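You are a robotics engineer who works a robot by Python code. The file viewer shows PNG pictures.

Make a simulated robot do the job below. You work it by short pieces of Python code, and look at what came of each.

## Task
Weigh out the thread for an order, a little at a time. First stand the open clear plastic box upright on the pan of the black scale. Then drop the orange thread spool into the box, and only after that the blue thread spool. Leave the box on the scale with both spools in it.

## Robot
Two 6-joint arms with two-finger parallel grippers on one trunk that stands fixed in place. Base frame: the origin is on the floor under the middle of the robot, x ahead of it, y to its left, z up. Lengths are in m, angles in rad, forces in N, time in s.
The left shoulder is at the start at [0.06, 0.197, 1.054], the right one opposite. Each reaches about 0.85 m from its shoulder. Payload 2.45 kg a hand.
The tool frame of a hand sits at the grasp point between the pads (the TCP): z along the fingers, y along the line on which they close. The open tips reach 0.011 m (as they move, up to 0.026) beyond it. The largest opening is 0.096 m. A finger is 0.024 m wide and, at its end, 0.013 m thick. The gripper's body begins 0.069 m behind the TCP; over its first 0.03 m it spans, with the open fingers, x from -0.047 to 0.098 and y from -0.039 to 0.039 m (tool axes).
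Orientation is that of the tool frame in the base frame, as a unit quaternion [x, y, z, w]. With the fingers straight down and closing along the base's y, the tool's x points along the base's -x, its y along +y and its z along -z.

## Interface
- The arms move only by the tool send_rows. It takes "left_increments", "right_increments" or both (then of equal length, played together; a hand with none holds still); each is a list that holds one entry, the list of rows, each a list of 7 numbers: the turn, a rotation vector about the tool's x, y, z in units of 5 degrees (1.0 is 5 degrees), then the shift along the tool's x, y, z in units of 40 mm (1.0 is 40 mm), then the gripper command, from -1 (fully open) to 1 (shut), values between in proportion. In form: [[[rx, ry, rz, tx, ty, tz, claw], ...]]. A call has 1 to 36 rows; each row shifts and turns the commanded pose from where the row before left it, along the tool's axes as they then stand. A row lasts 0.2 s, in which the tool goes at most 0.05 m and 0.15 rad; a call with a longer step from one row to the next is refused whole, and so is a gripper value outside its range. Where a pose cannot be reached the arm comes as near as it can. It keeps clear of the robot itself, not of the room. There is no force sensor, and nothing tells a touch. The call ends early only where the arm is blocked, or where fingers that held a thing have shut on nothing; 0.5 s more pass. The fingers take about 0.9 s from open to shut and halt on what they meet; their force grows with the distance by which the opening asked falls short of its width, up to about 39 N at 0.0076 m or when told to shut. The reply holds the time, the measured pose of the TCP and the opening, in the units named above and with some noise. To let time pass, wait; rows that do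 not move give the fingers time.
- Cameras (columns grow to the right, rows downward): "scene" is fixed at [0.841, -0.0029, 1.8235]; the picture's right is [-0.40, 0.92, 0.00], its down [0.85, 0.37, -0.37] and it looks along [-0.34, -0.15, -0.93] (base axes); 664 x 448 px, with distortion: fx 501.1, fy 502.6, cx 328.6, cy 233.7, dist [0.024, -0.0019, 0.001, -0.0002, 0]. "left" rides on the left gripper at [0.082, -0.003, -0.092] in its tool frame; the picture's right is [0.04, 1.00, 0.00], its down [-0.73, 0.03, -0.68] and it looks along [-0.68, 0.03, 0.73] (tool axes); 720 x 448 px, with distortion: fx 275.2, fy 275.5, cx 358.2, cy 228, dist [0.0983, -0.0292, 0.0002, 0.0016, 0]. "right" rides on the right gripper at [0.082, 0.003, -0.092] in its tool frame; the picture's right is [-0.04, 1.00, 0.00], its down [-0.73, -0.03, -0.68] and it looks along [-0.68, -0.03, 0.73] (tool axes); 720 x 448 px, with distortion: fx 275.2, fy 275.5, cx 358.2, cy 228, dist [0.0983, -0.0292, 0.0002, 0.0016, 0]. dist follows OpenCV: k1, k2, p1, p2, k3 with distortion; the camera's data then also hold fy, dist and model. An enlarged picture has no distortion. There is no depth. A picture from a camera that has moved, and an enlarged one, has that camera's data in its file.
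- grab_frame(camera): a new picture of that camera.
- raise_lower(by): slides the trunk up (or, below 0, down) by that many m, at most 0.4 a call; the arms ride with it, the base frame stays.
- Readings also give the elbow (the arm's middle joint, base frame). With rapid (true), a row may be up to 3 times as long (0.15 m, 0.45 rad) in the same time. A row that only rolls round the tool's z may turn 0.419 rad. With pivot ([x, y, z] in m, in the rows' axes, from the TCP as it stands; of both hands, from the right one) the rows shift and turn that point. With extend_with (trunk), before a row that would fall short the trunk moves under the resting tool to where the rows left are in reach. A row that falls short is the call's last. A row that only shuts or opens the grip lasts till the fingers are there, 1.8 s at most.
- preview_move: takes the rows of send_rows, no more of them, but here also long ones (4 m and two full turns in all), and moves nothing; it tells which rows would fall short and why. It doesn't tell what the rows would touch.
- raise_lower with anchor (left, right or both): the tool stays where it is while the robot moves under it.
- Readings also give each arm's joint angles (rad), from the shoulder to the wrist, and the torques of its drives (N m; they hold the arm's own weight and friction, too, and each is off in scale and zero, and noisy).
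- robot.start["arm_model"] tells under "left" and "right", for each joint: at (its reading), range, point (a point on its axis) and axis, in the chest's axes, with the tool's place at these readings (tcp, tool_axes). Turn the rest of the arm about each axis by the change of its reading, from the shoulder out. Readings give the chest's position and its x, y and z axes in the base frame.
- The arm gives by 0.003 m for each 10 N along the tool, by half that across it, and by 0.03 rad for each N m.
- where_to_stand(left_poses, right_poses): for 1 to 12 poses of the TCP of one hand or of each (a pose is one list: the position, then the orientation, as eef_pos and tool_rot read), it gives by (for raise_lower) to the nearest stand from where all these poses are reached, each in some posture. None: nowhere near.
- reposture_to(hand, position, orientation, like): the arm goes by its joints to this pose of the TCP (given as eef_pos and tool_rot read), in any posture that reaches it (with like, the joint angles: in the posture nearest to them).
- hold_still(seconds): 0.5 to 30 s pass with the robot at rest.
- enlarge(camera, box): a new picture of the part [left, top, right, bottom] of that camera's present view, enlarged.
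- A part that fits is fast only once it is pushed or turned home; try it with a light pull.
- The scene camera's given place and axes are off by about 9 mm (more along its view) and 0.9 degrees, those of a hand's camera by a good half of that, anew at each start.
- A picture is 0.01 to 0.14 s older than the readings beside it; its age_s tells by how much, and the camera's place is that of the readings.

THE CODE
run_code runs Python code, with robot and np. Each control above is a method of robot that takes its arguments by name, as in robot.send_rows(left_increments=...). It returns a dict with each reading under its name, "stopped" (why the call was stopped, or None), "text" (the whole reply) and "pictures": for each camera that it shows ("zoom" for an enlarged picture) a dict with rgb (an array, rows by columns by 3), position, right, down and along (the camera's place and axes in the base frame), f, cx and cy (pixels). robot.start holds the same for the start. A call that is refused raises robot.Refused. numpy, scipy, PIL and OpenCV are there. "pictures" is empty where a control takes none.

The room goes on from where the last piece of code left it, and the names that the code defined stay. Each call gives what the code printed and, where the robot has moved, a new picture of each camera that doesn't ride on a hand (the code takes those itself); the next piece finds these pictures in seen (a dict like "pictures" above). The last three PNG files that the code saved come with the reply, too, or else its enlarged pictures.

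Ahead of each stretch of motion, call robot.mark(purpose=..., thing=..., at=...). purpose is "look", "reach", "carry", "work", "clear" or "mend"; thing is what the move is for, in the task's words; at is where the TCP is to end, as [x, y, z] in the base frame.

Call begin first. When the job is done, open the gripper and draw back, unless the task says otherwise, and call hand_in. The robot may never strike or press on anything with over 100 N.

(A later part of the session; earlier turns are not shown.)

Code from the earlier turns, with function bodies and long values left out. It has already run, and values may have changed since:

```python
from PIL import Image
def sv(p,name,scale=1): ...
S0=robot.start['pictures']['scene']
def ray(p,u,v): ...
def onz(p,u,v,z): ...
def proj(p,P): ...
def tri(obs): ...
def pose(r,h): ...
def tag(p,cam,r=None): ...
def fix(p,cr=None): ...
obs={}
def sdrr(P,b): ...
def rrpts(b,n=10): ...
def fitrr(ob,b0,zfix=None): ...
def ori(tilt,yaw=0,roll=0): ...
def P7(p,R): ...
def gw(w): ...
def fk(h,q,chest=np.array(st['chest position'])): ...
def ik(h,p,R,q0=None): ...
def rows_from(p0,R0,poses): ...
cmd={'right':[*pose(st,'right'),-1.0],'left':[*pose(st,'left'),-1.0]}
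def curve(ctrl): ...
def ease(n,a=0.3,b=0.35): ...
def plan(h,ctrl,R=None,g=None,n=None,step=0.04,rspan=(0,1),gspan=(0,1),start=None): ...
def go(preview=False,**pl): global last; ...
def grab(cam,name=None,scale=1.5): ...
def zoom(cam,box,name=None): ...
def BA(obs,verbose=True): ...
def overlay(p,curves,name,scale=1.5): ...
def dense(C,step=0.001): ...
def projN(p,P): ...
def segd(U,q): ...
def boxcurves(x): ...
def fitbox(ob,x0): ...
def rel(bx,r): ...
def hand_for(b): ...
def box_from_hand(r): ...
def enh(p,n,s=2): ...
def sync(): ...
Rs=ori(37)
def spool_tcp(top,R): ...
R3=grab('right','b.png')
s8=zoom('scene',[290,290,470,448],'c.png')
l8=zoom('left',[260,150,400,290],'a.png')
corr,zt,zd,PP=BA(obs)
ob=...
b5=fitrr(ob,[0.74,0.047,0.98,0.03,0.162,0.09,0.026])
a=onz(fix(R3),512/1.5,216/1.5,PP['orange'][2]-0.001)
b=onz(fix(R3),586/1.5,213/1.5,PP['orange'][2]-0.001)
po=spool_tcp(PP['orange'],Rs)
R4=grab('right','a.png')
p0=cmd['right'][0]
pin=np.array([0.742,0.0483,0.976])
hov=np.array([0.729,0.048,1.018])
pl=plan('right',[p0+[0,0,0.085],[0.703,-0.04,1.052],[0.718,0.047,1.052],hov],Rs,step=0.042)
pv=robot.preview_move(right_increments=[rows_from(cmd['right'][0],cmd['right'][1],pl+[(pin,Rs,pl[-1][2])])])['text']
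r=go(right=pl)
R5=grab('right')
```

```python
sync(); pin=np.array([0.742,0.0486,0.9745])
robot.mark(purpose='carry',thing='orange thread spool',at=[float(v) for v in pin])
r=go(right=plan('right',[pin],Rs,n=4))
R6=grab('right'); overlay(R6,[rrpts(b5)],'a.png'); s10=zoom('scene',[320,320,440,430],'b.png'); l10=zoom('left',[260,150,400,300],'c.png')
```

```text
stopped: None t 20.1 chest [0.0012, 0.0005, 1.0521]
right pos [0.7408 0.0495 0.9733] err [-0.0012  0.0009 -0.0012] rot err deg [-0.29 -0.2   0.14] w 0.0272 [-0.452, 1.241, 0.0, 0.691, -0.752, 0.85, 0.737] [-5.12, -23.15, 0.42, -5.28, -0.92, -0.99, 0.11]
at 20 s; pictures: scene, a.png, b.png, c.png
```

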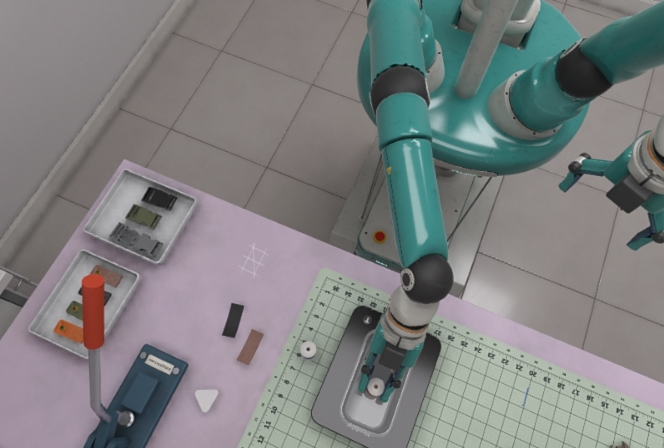

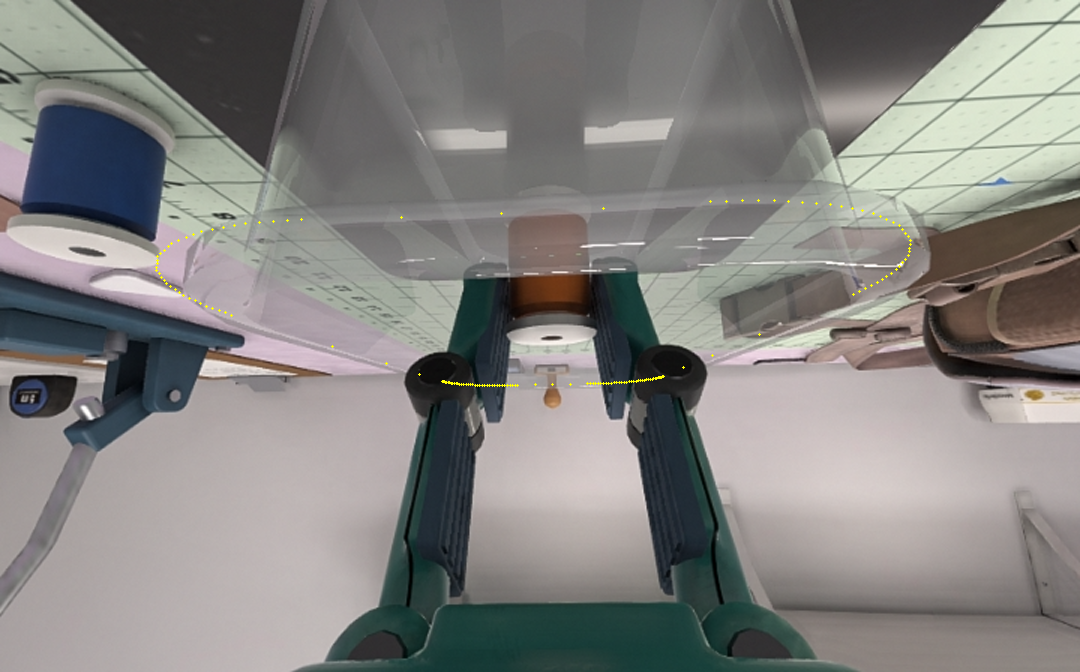

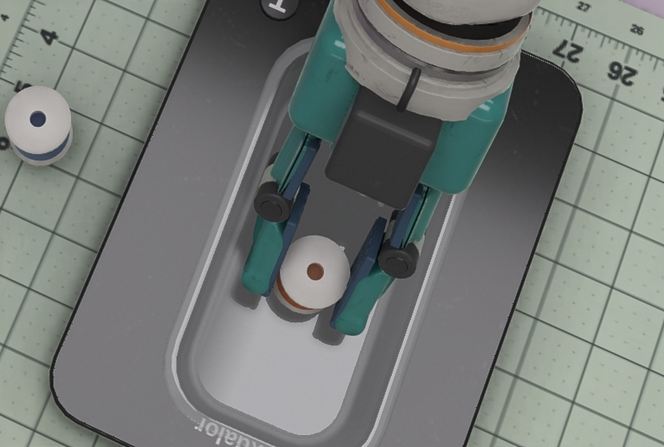

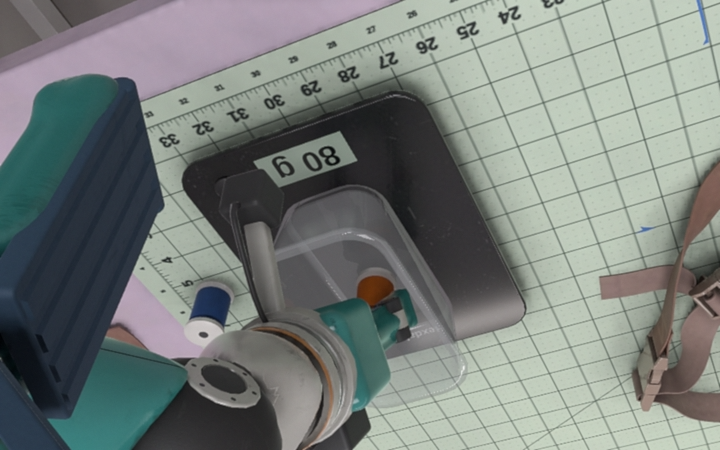

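```python
sync(); p0,Rc=cmd['right'][:2]
robot.mark(purpose='clear',thing='orange thread spool',at=[0.725,0.049,1.025])
r=go(right=[(p0,Rc,gw(0.0365))])
assert r['right_grip_width']>0.032
sync(); pb=spool_tcp(PP['blue'],Rs); pre=pb+[-0.016,0,0.046]
robot.mark(purpose='reach',thing='blue thread spool',at=[float(v) for v in pb])
pl=plan('right',[[0.718,0.049,1.042],[0.703,-0.08,1.042],pre],Rs,gw(0.054),gspan=(0.35,0.85))
for p,R,g in pl: print(p.round(3),round(g,2))
r=go(right=pl)
R7=grab('right','a.png'); print(proj(fix(R7),PP['blue'])*1.5); s11=zoom('scene',[290,290,470,448]); overlay(s11,[rrpts(b5)],'b.png'); l11=zoom('left',[260,150,400,300],'c.png')
```

```text
stopped: None t 20.9 chest [0.0011, 0.0004, 1.0521]
right pos [0.7412 0.0493 0.9732] err [ 0.0004 -0.0002 -0.0001] rot err deg [0. 0. 0.] w 0.0361 [-0.452, 1.243, 0.0, 0.684, -0.749, 0.852, 0.733] [-5.31, -22.81, 0.49, -5.66, -0.79, -0.87, 0.06]
[0.737 0.049 0.986] 0.24
[0.726 0.039 1.016] 0.24
[0.715 0.011 1.038] 0.19
[ 0.709 -0.026  1.042] 0.05
[ 0.707 -0.062  1.031] -0.08
[ 0.71  -0.079  1.007] -0.12
[ 0.712 -0.08   0.995] -0.12
stopped: None t 22.8 chest [0.0009, 0.0004, 1.0521]
right pos [ 0.7119 -0.0774  0.9979] err [-0.0005  0.003   0.0027] rot err deg [-0.04 -0.2  -0.25] w 0.0542 [-0.288, 0.862, 0.0, 1.255, -0.857, 0.614, 0.791] [-4.51, -19.11, 0.33, -5.02, -0.73, -0.88, 0.11]
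[545.4087954  216.49430355]
at 23 s; pictures: scene, a.png, b.png, c.png
```

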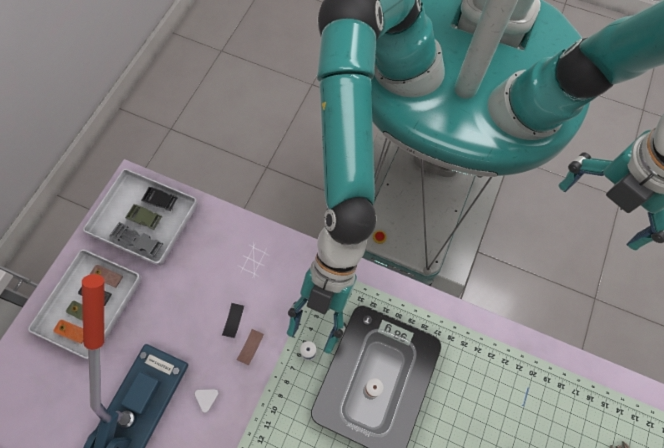

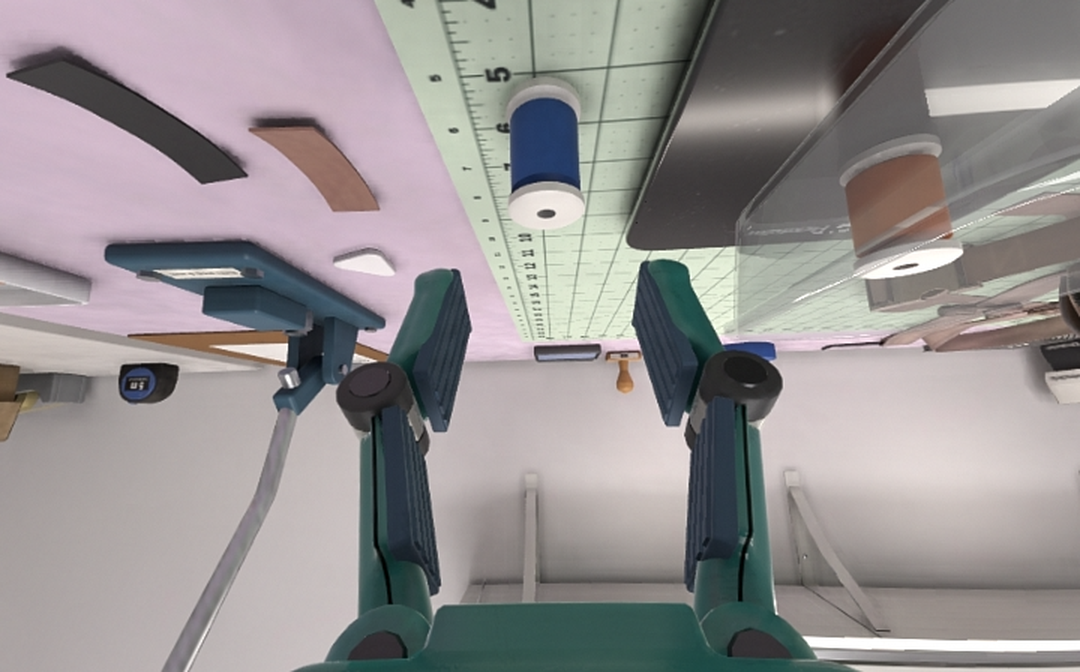

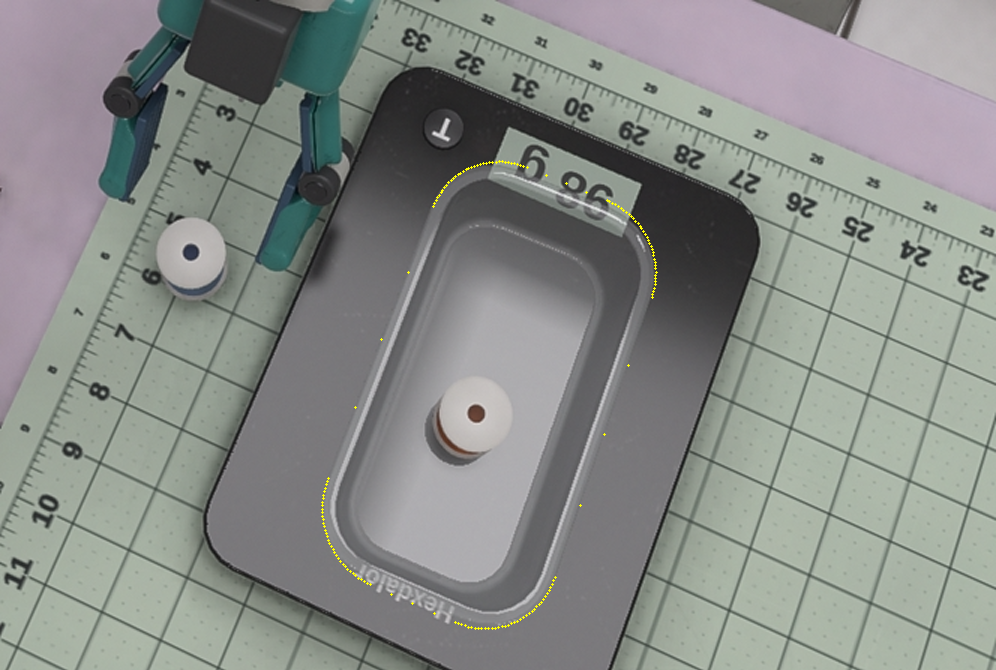

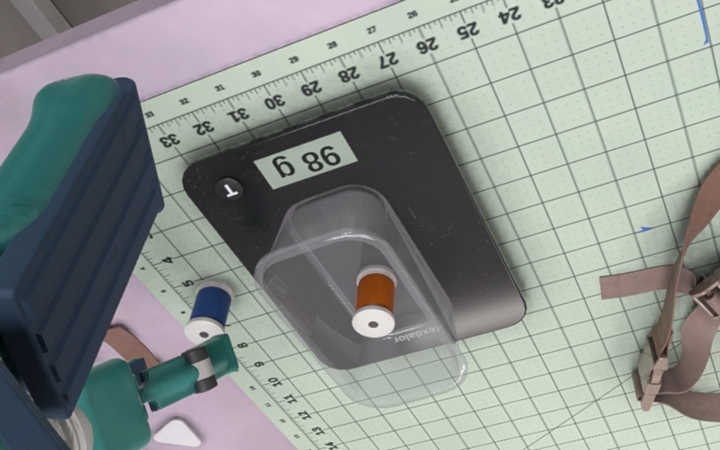

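```python
print('orange now',tri([(fix(s11),476/1.5,413/1.5),(fix(l11),373,324.5),(fix(R7),905/1.5,267/1.5)]))
sync()
robot.mark(purpose='reach',thing='blue thread spool',at=[float(v) for v in pb])
pl=plan('right',[pb-[0.0005,0,0.001]],Rs,gw(0.044),n=4,gspan=(0.4,1))
pl.append((pl[-1][0],Rs,gw(0.021)))
r=go(right=pl)
R8=grab('right','a.png'); print(proj(fix(R8),PP['blue'])*1.5); s12=zoom('scene',[265,305,365,380],'b.png')
```

```text
orange now (array([0.7492, 0.0477, 0.9673]), [0.0008, 0.0003, 0.0007])
stopped: None t 25.2 chest [0.001, 0.0005, 1.0521]
right pos [ 0.7282 -0.083   0.9478] err [ 0.0003 -0.0026 -0.0004] rot err deg [-0.07  0.02  0.22] w 0.0272 [-0.241, 0.965, 0.0, 1.208, -0.901, 0.546, 0.808] [-4.63, -19.71, 0.46, -4.66, -0.39, -0.55, 0.0]
[563.36025723 342.66726836]
at 25 s; pictures: scene, a.png, b.png
```

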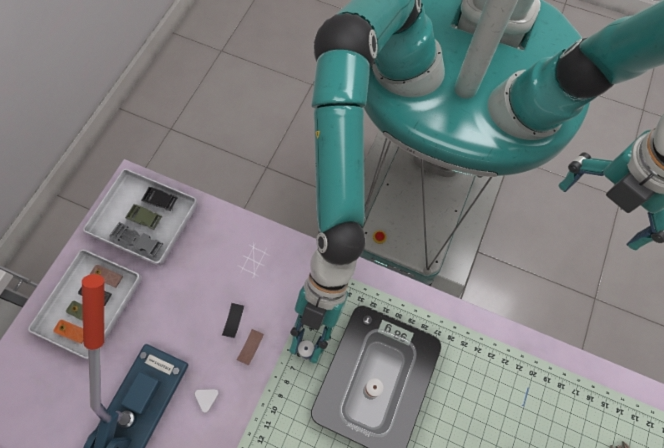

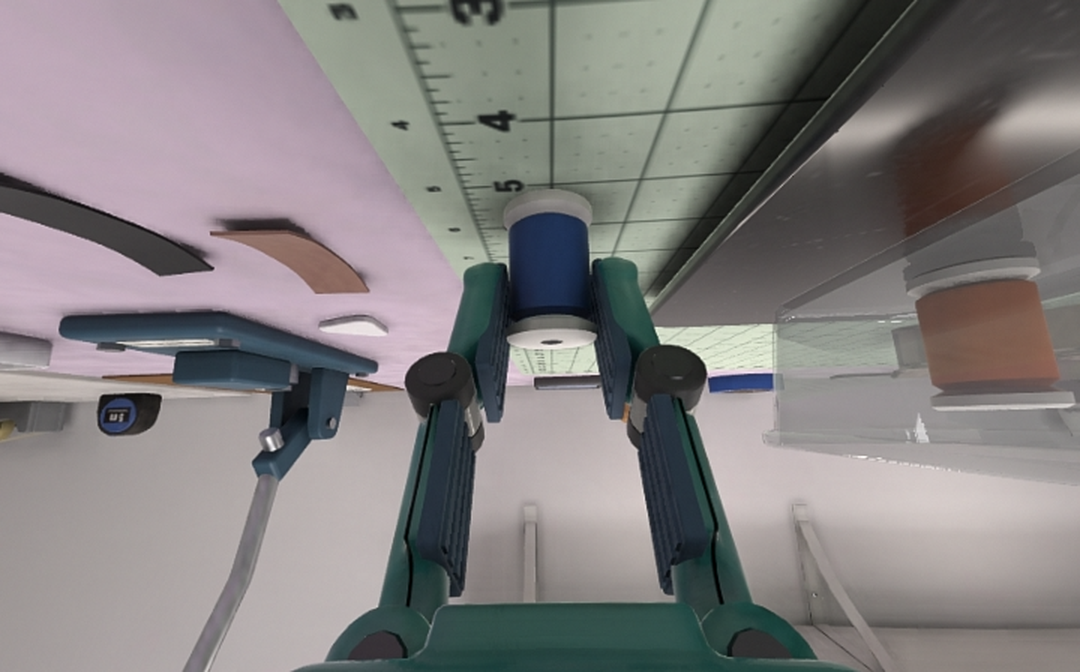

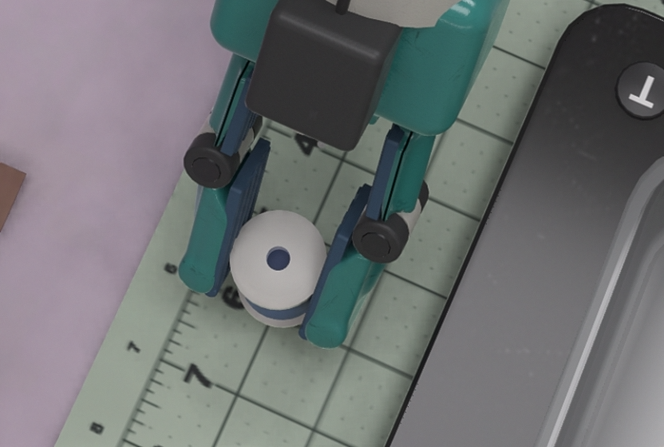

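```python
sync(); p0=cmd['right'][0]
pin=np.array([0.7045,0.048,0.974])
P,s=curve([p0,p0+[-0.006,0,0.10],[0.709,0.0,1.055],[0.701,0.048,1.048],[0.7035,0.048,1.005],pin])
pl=[(np.array([np.interp(u*s[-1],s,P[:,i]) for i in range(3)]),Rs,cmd['right'][2]) for u in ease(12,0.25,0.65)]
for p,R,g in pl: print(p.round(3))
assert all(p[2]>1.036 for p,_,_ in pl if -0.014<p[1]<0.024)
robot.mark(purpose='carry',thing='blue thread spool',at=[float(v) for v in pin])
r=go(right=pl)
R9=grab('right','a.png'); s13=zoom('scene',[320,320,440,430],'b.png'); l13=zoom('left',[260,150,400,300],'c.png')
```

```text
[ 0.728 -0.083  0.957]
[ 0.726 -0.082  0.981]
[ 0.723 -0.076  1.013]
[ 0.719 -0.06   1.043]
[ 0.713 -0.028  1.052]
[0.708 0.005 1.053]
[0.703 0.035 1.048]
[0.702 0.048 1.027]
[0.703 0.048 1.004]
[0.704 0.048 0.988]
[0.704 0.048 0.977]
[0.704 0.048 0.974]
stopped: None t 27.9 chest [0.0012, 0.0005, 1.0521]
right pos [0.7052 0.0471 0.9732] err [ 0.0007 -0.0009 -0.0008] rot err deg [ 0.04  0.28 -0.11] w 0.0272 [-0.475, 1.084, 0.0, 1.025, -0.869, 0.745, 0.934] [-4.97, -21.14, 0.45, -5.82, -0.8, -0.69, 0.06]
at 28 s; pictures: scene, a.png, b.png, c.png
```

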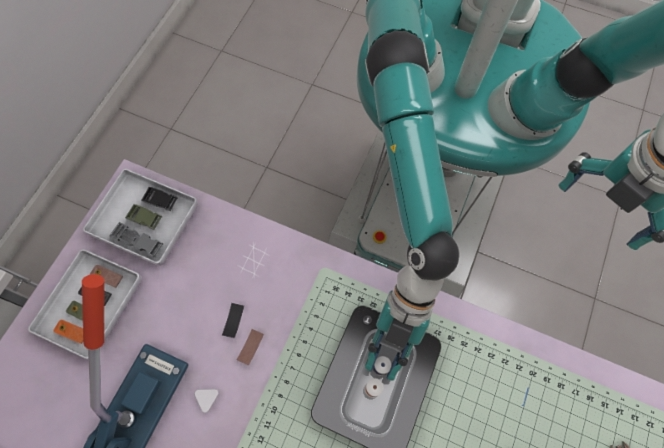

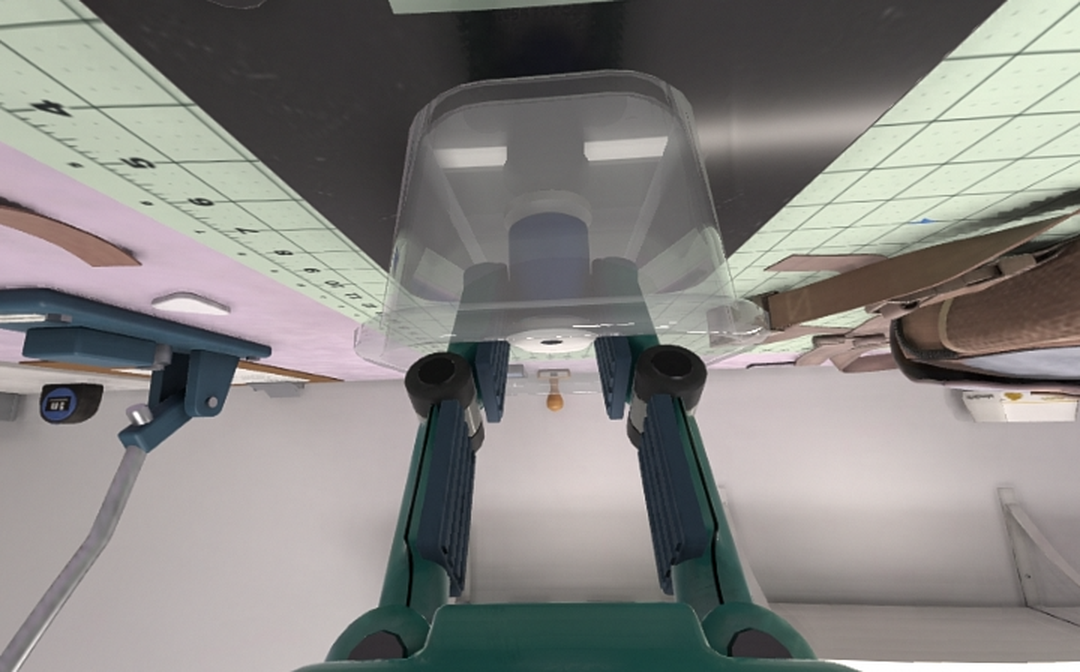

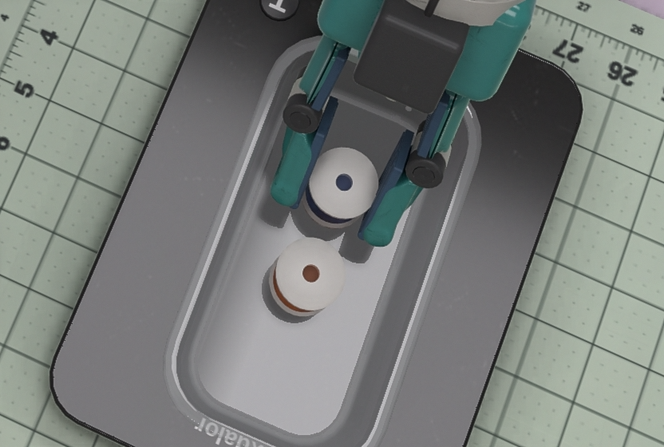

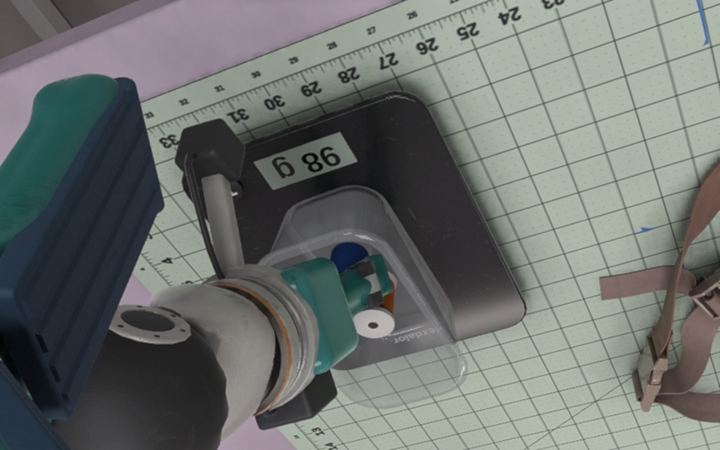

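```python
sync(); p0,Rc=cmd['right'][:2]; end=np.array([0.62,-0.10,1.10])
robot.mark(purpose='clear',thing='blue thread spool',at=[float(v) for v in end])
r=go(right=[(p0,Rc,gw(0.036))])
assert r['right_grip_width']>0.032
sync()
pl=plan('right',[p0+[-0.01,0,0.06],[0.675,0.015,1.085],end],ori(30),-1.0,rspan=(0.3,1),gspan=(0.3,0.9))
r=go(right=pl)
s14=zoom('scene',[290,290,470,448]); overlay(s14,[rrpts(b5)],'a.png'); l14=zoom('left',[260,150,400,300],'b.png')
Sf=grab('scene'); Image.fromarray(np.hstack([S0['rgb'],Sf['rgb']])).save('c.png')
```

```text
stopped: None t 28.7 chest [0.0011, 0.0004, 1.0521]
right pos [0.7048 0.0468 0.9744] err [-0.0004 -0.0003  0.0012] rot err deg [0. 0. 0.] w 0.0356 [-0.476, 1.084, 0.0, 1.025, -0.869, 0.747, 0.935] [-5.03, -21.12, 0.41, -5.53, -0.77, -0.65, 0.03]
stopped: None t 31.0 chest [0.001, 0.0004, 1.0521]
right pos [ 0.6188 -0.1006  1.0964] err [-0.0012 -0.0006 -0.0036] rot err deg [-0.   -0.13  0.  ] w 0.0959 [-0.367, 0.541, 0.0, 1.435, -0.648, 0.857, 0.627] [-4.13, -14.22, 0.49, -5.59, -0.61, -0.62, 0.06]
at 31 s; pictures: scene, a.png, b.png, c.png
```

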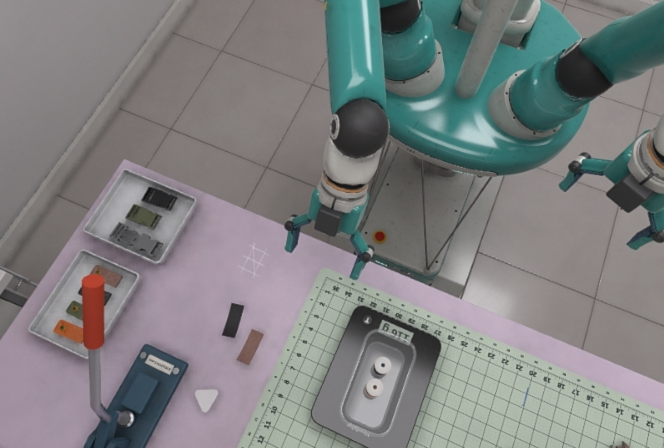

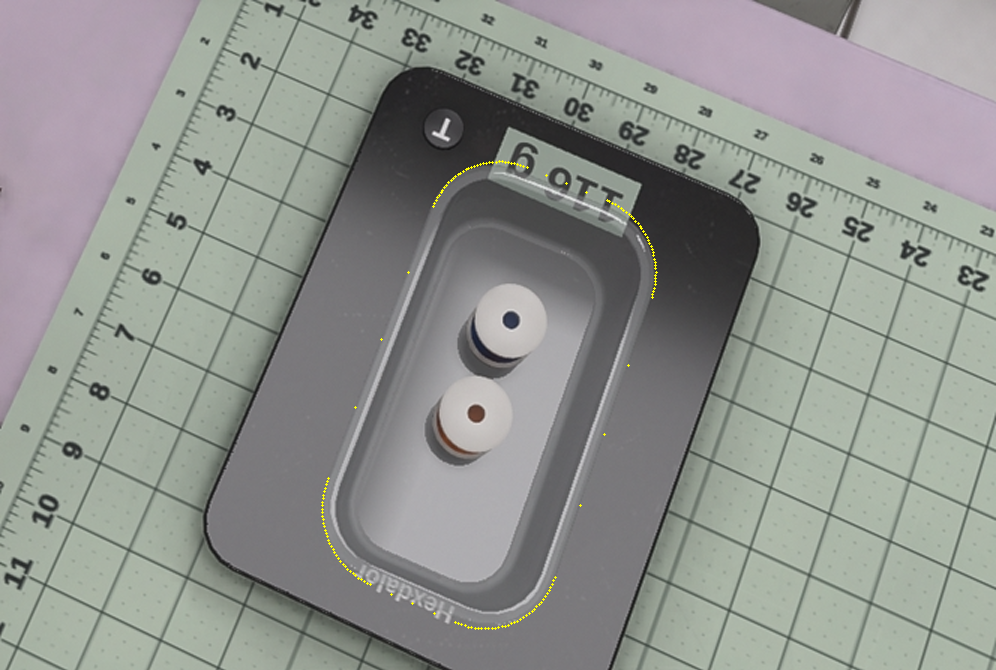

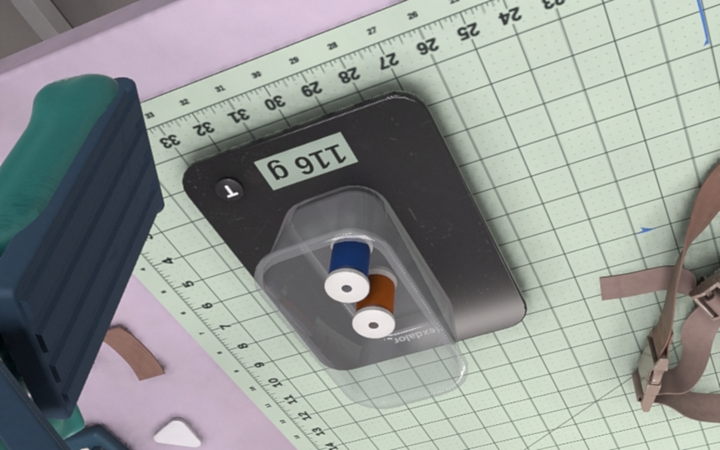

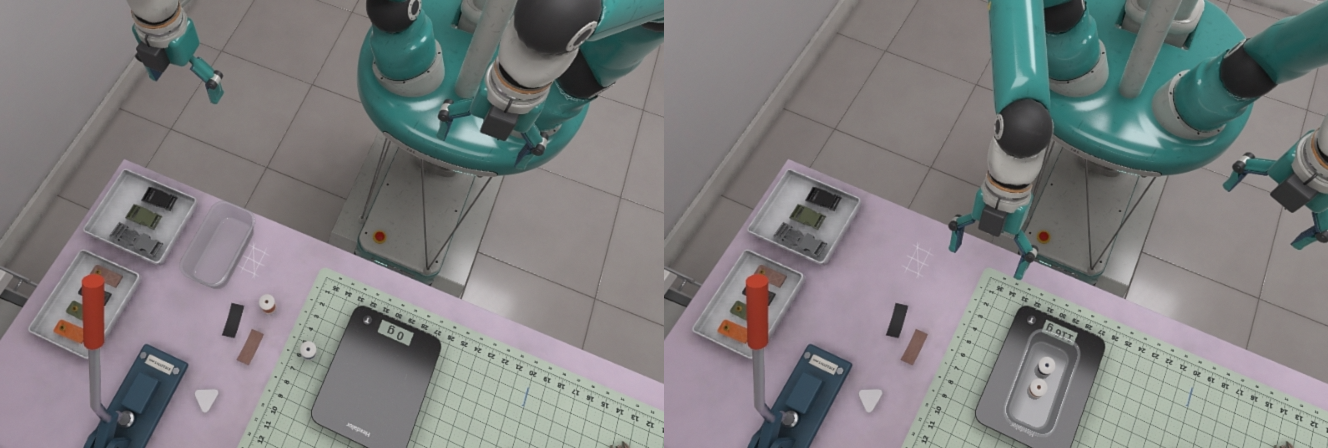

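Request:
hand_in()

```text
Handed in.
```

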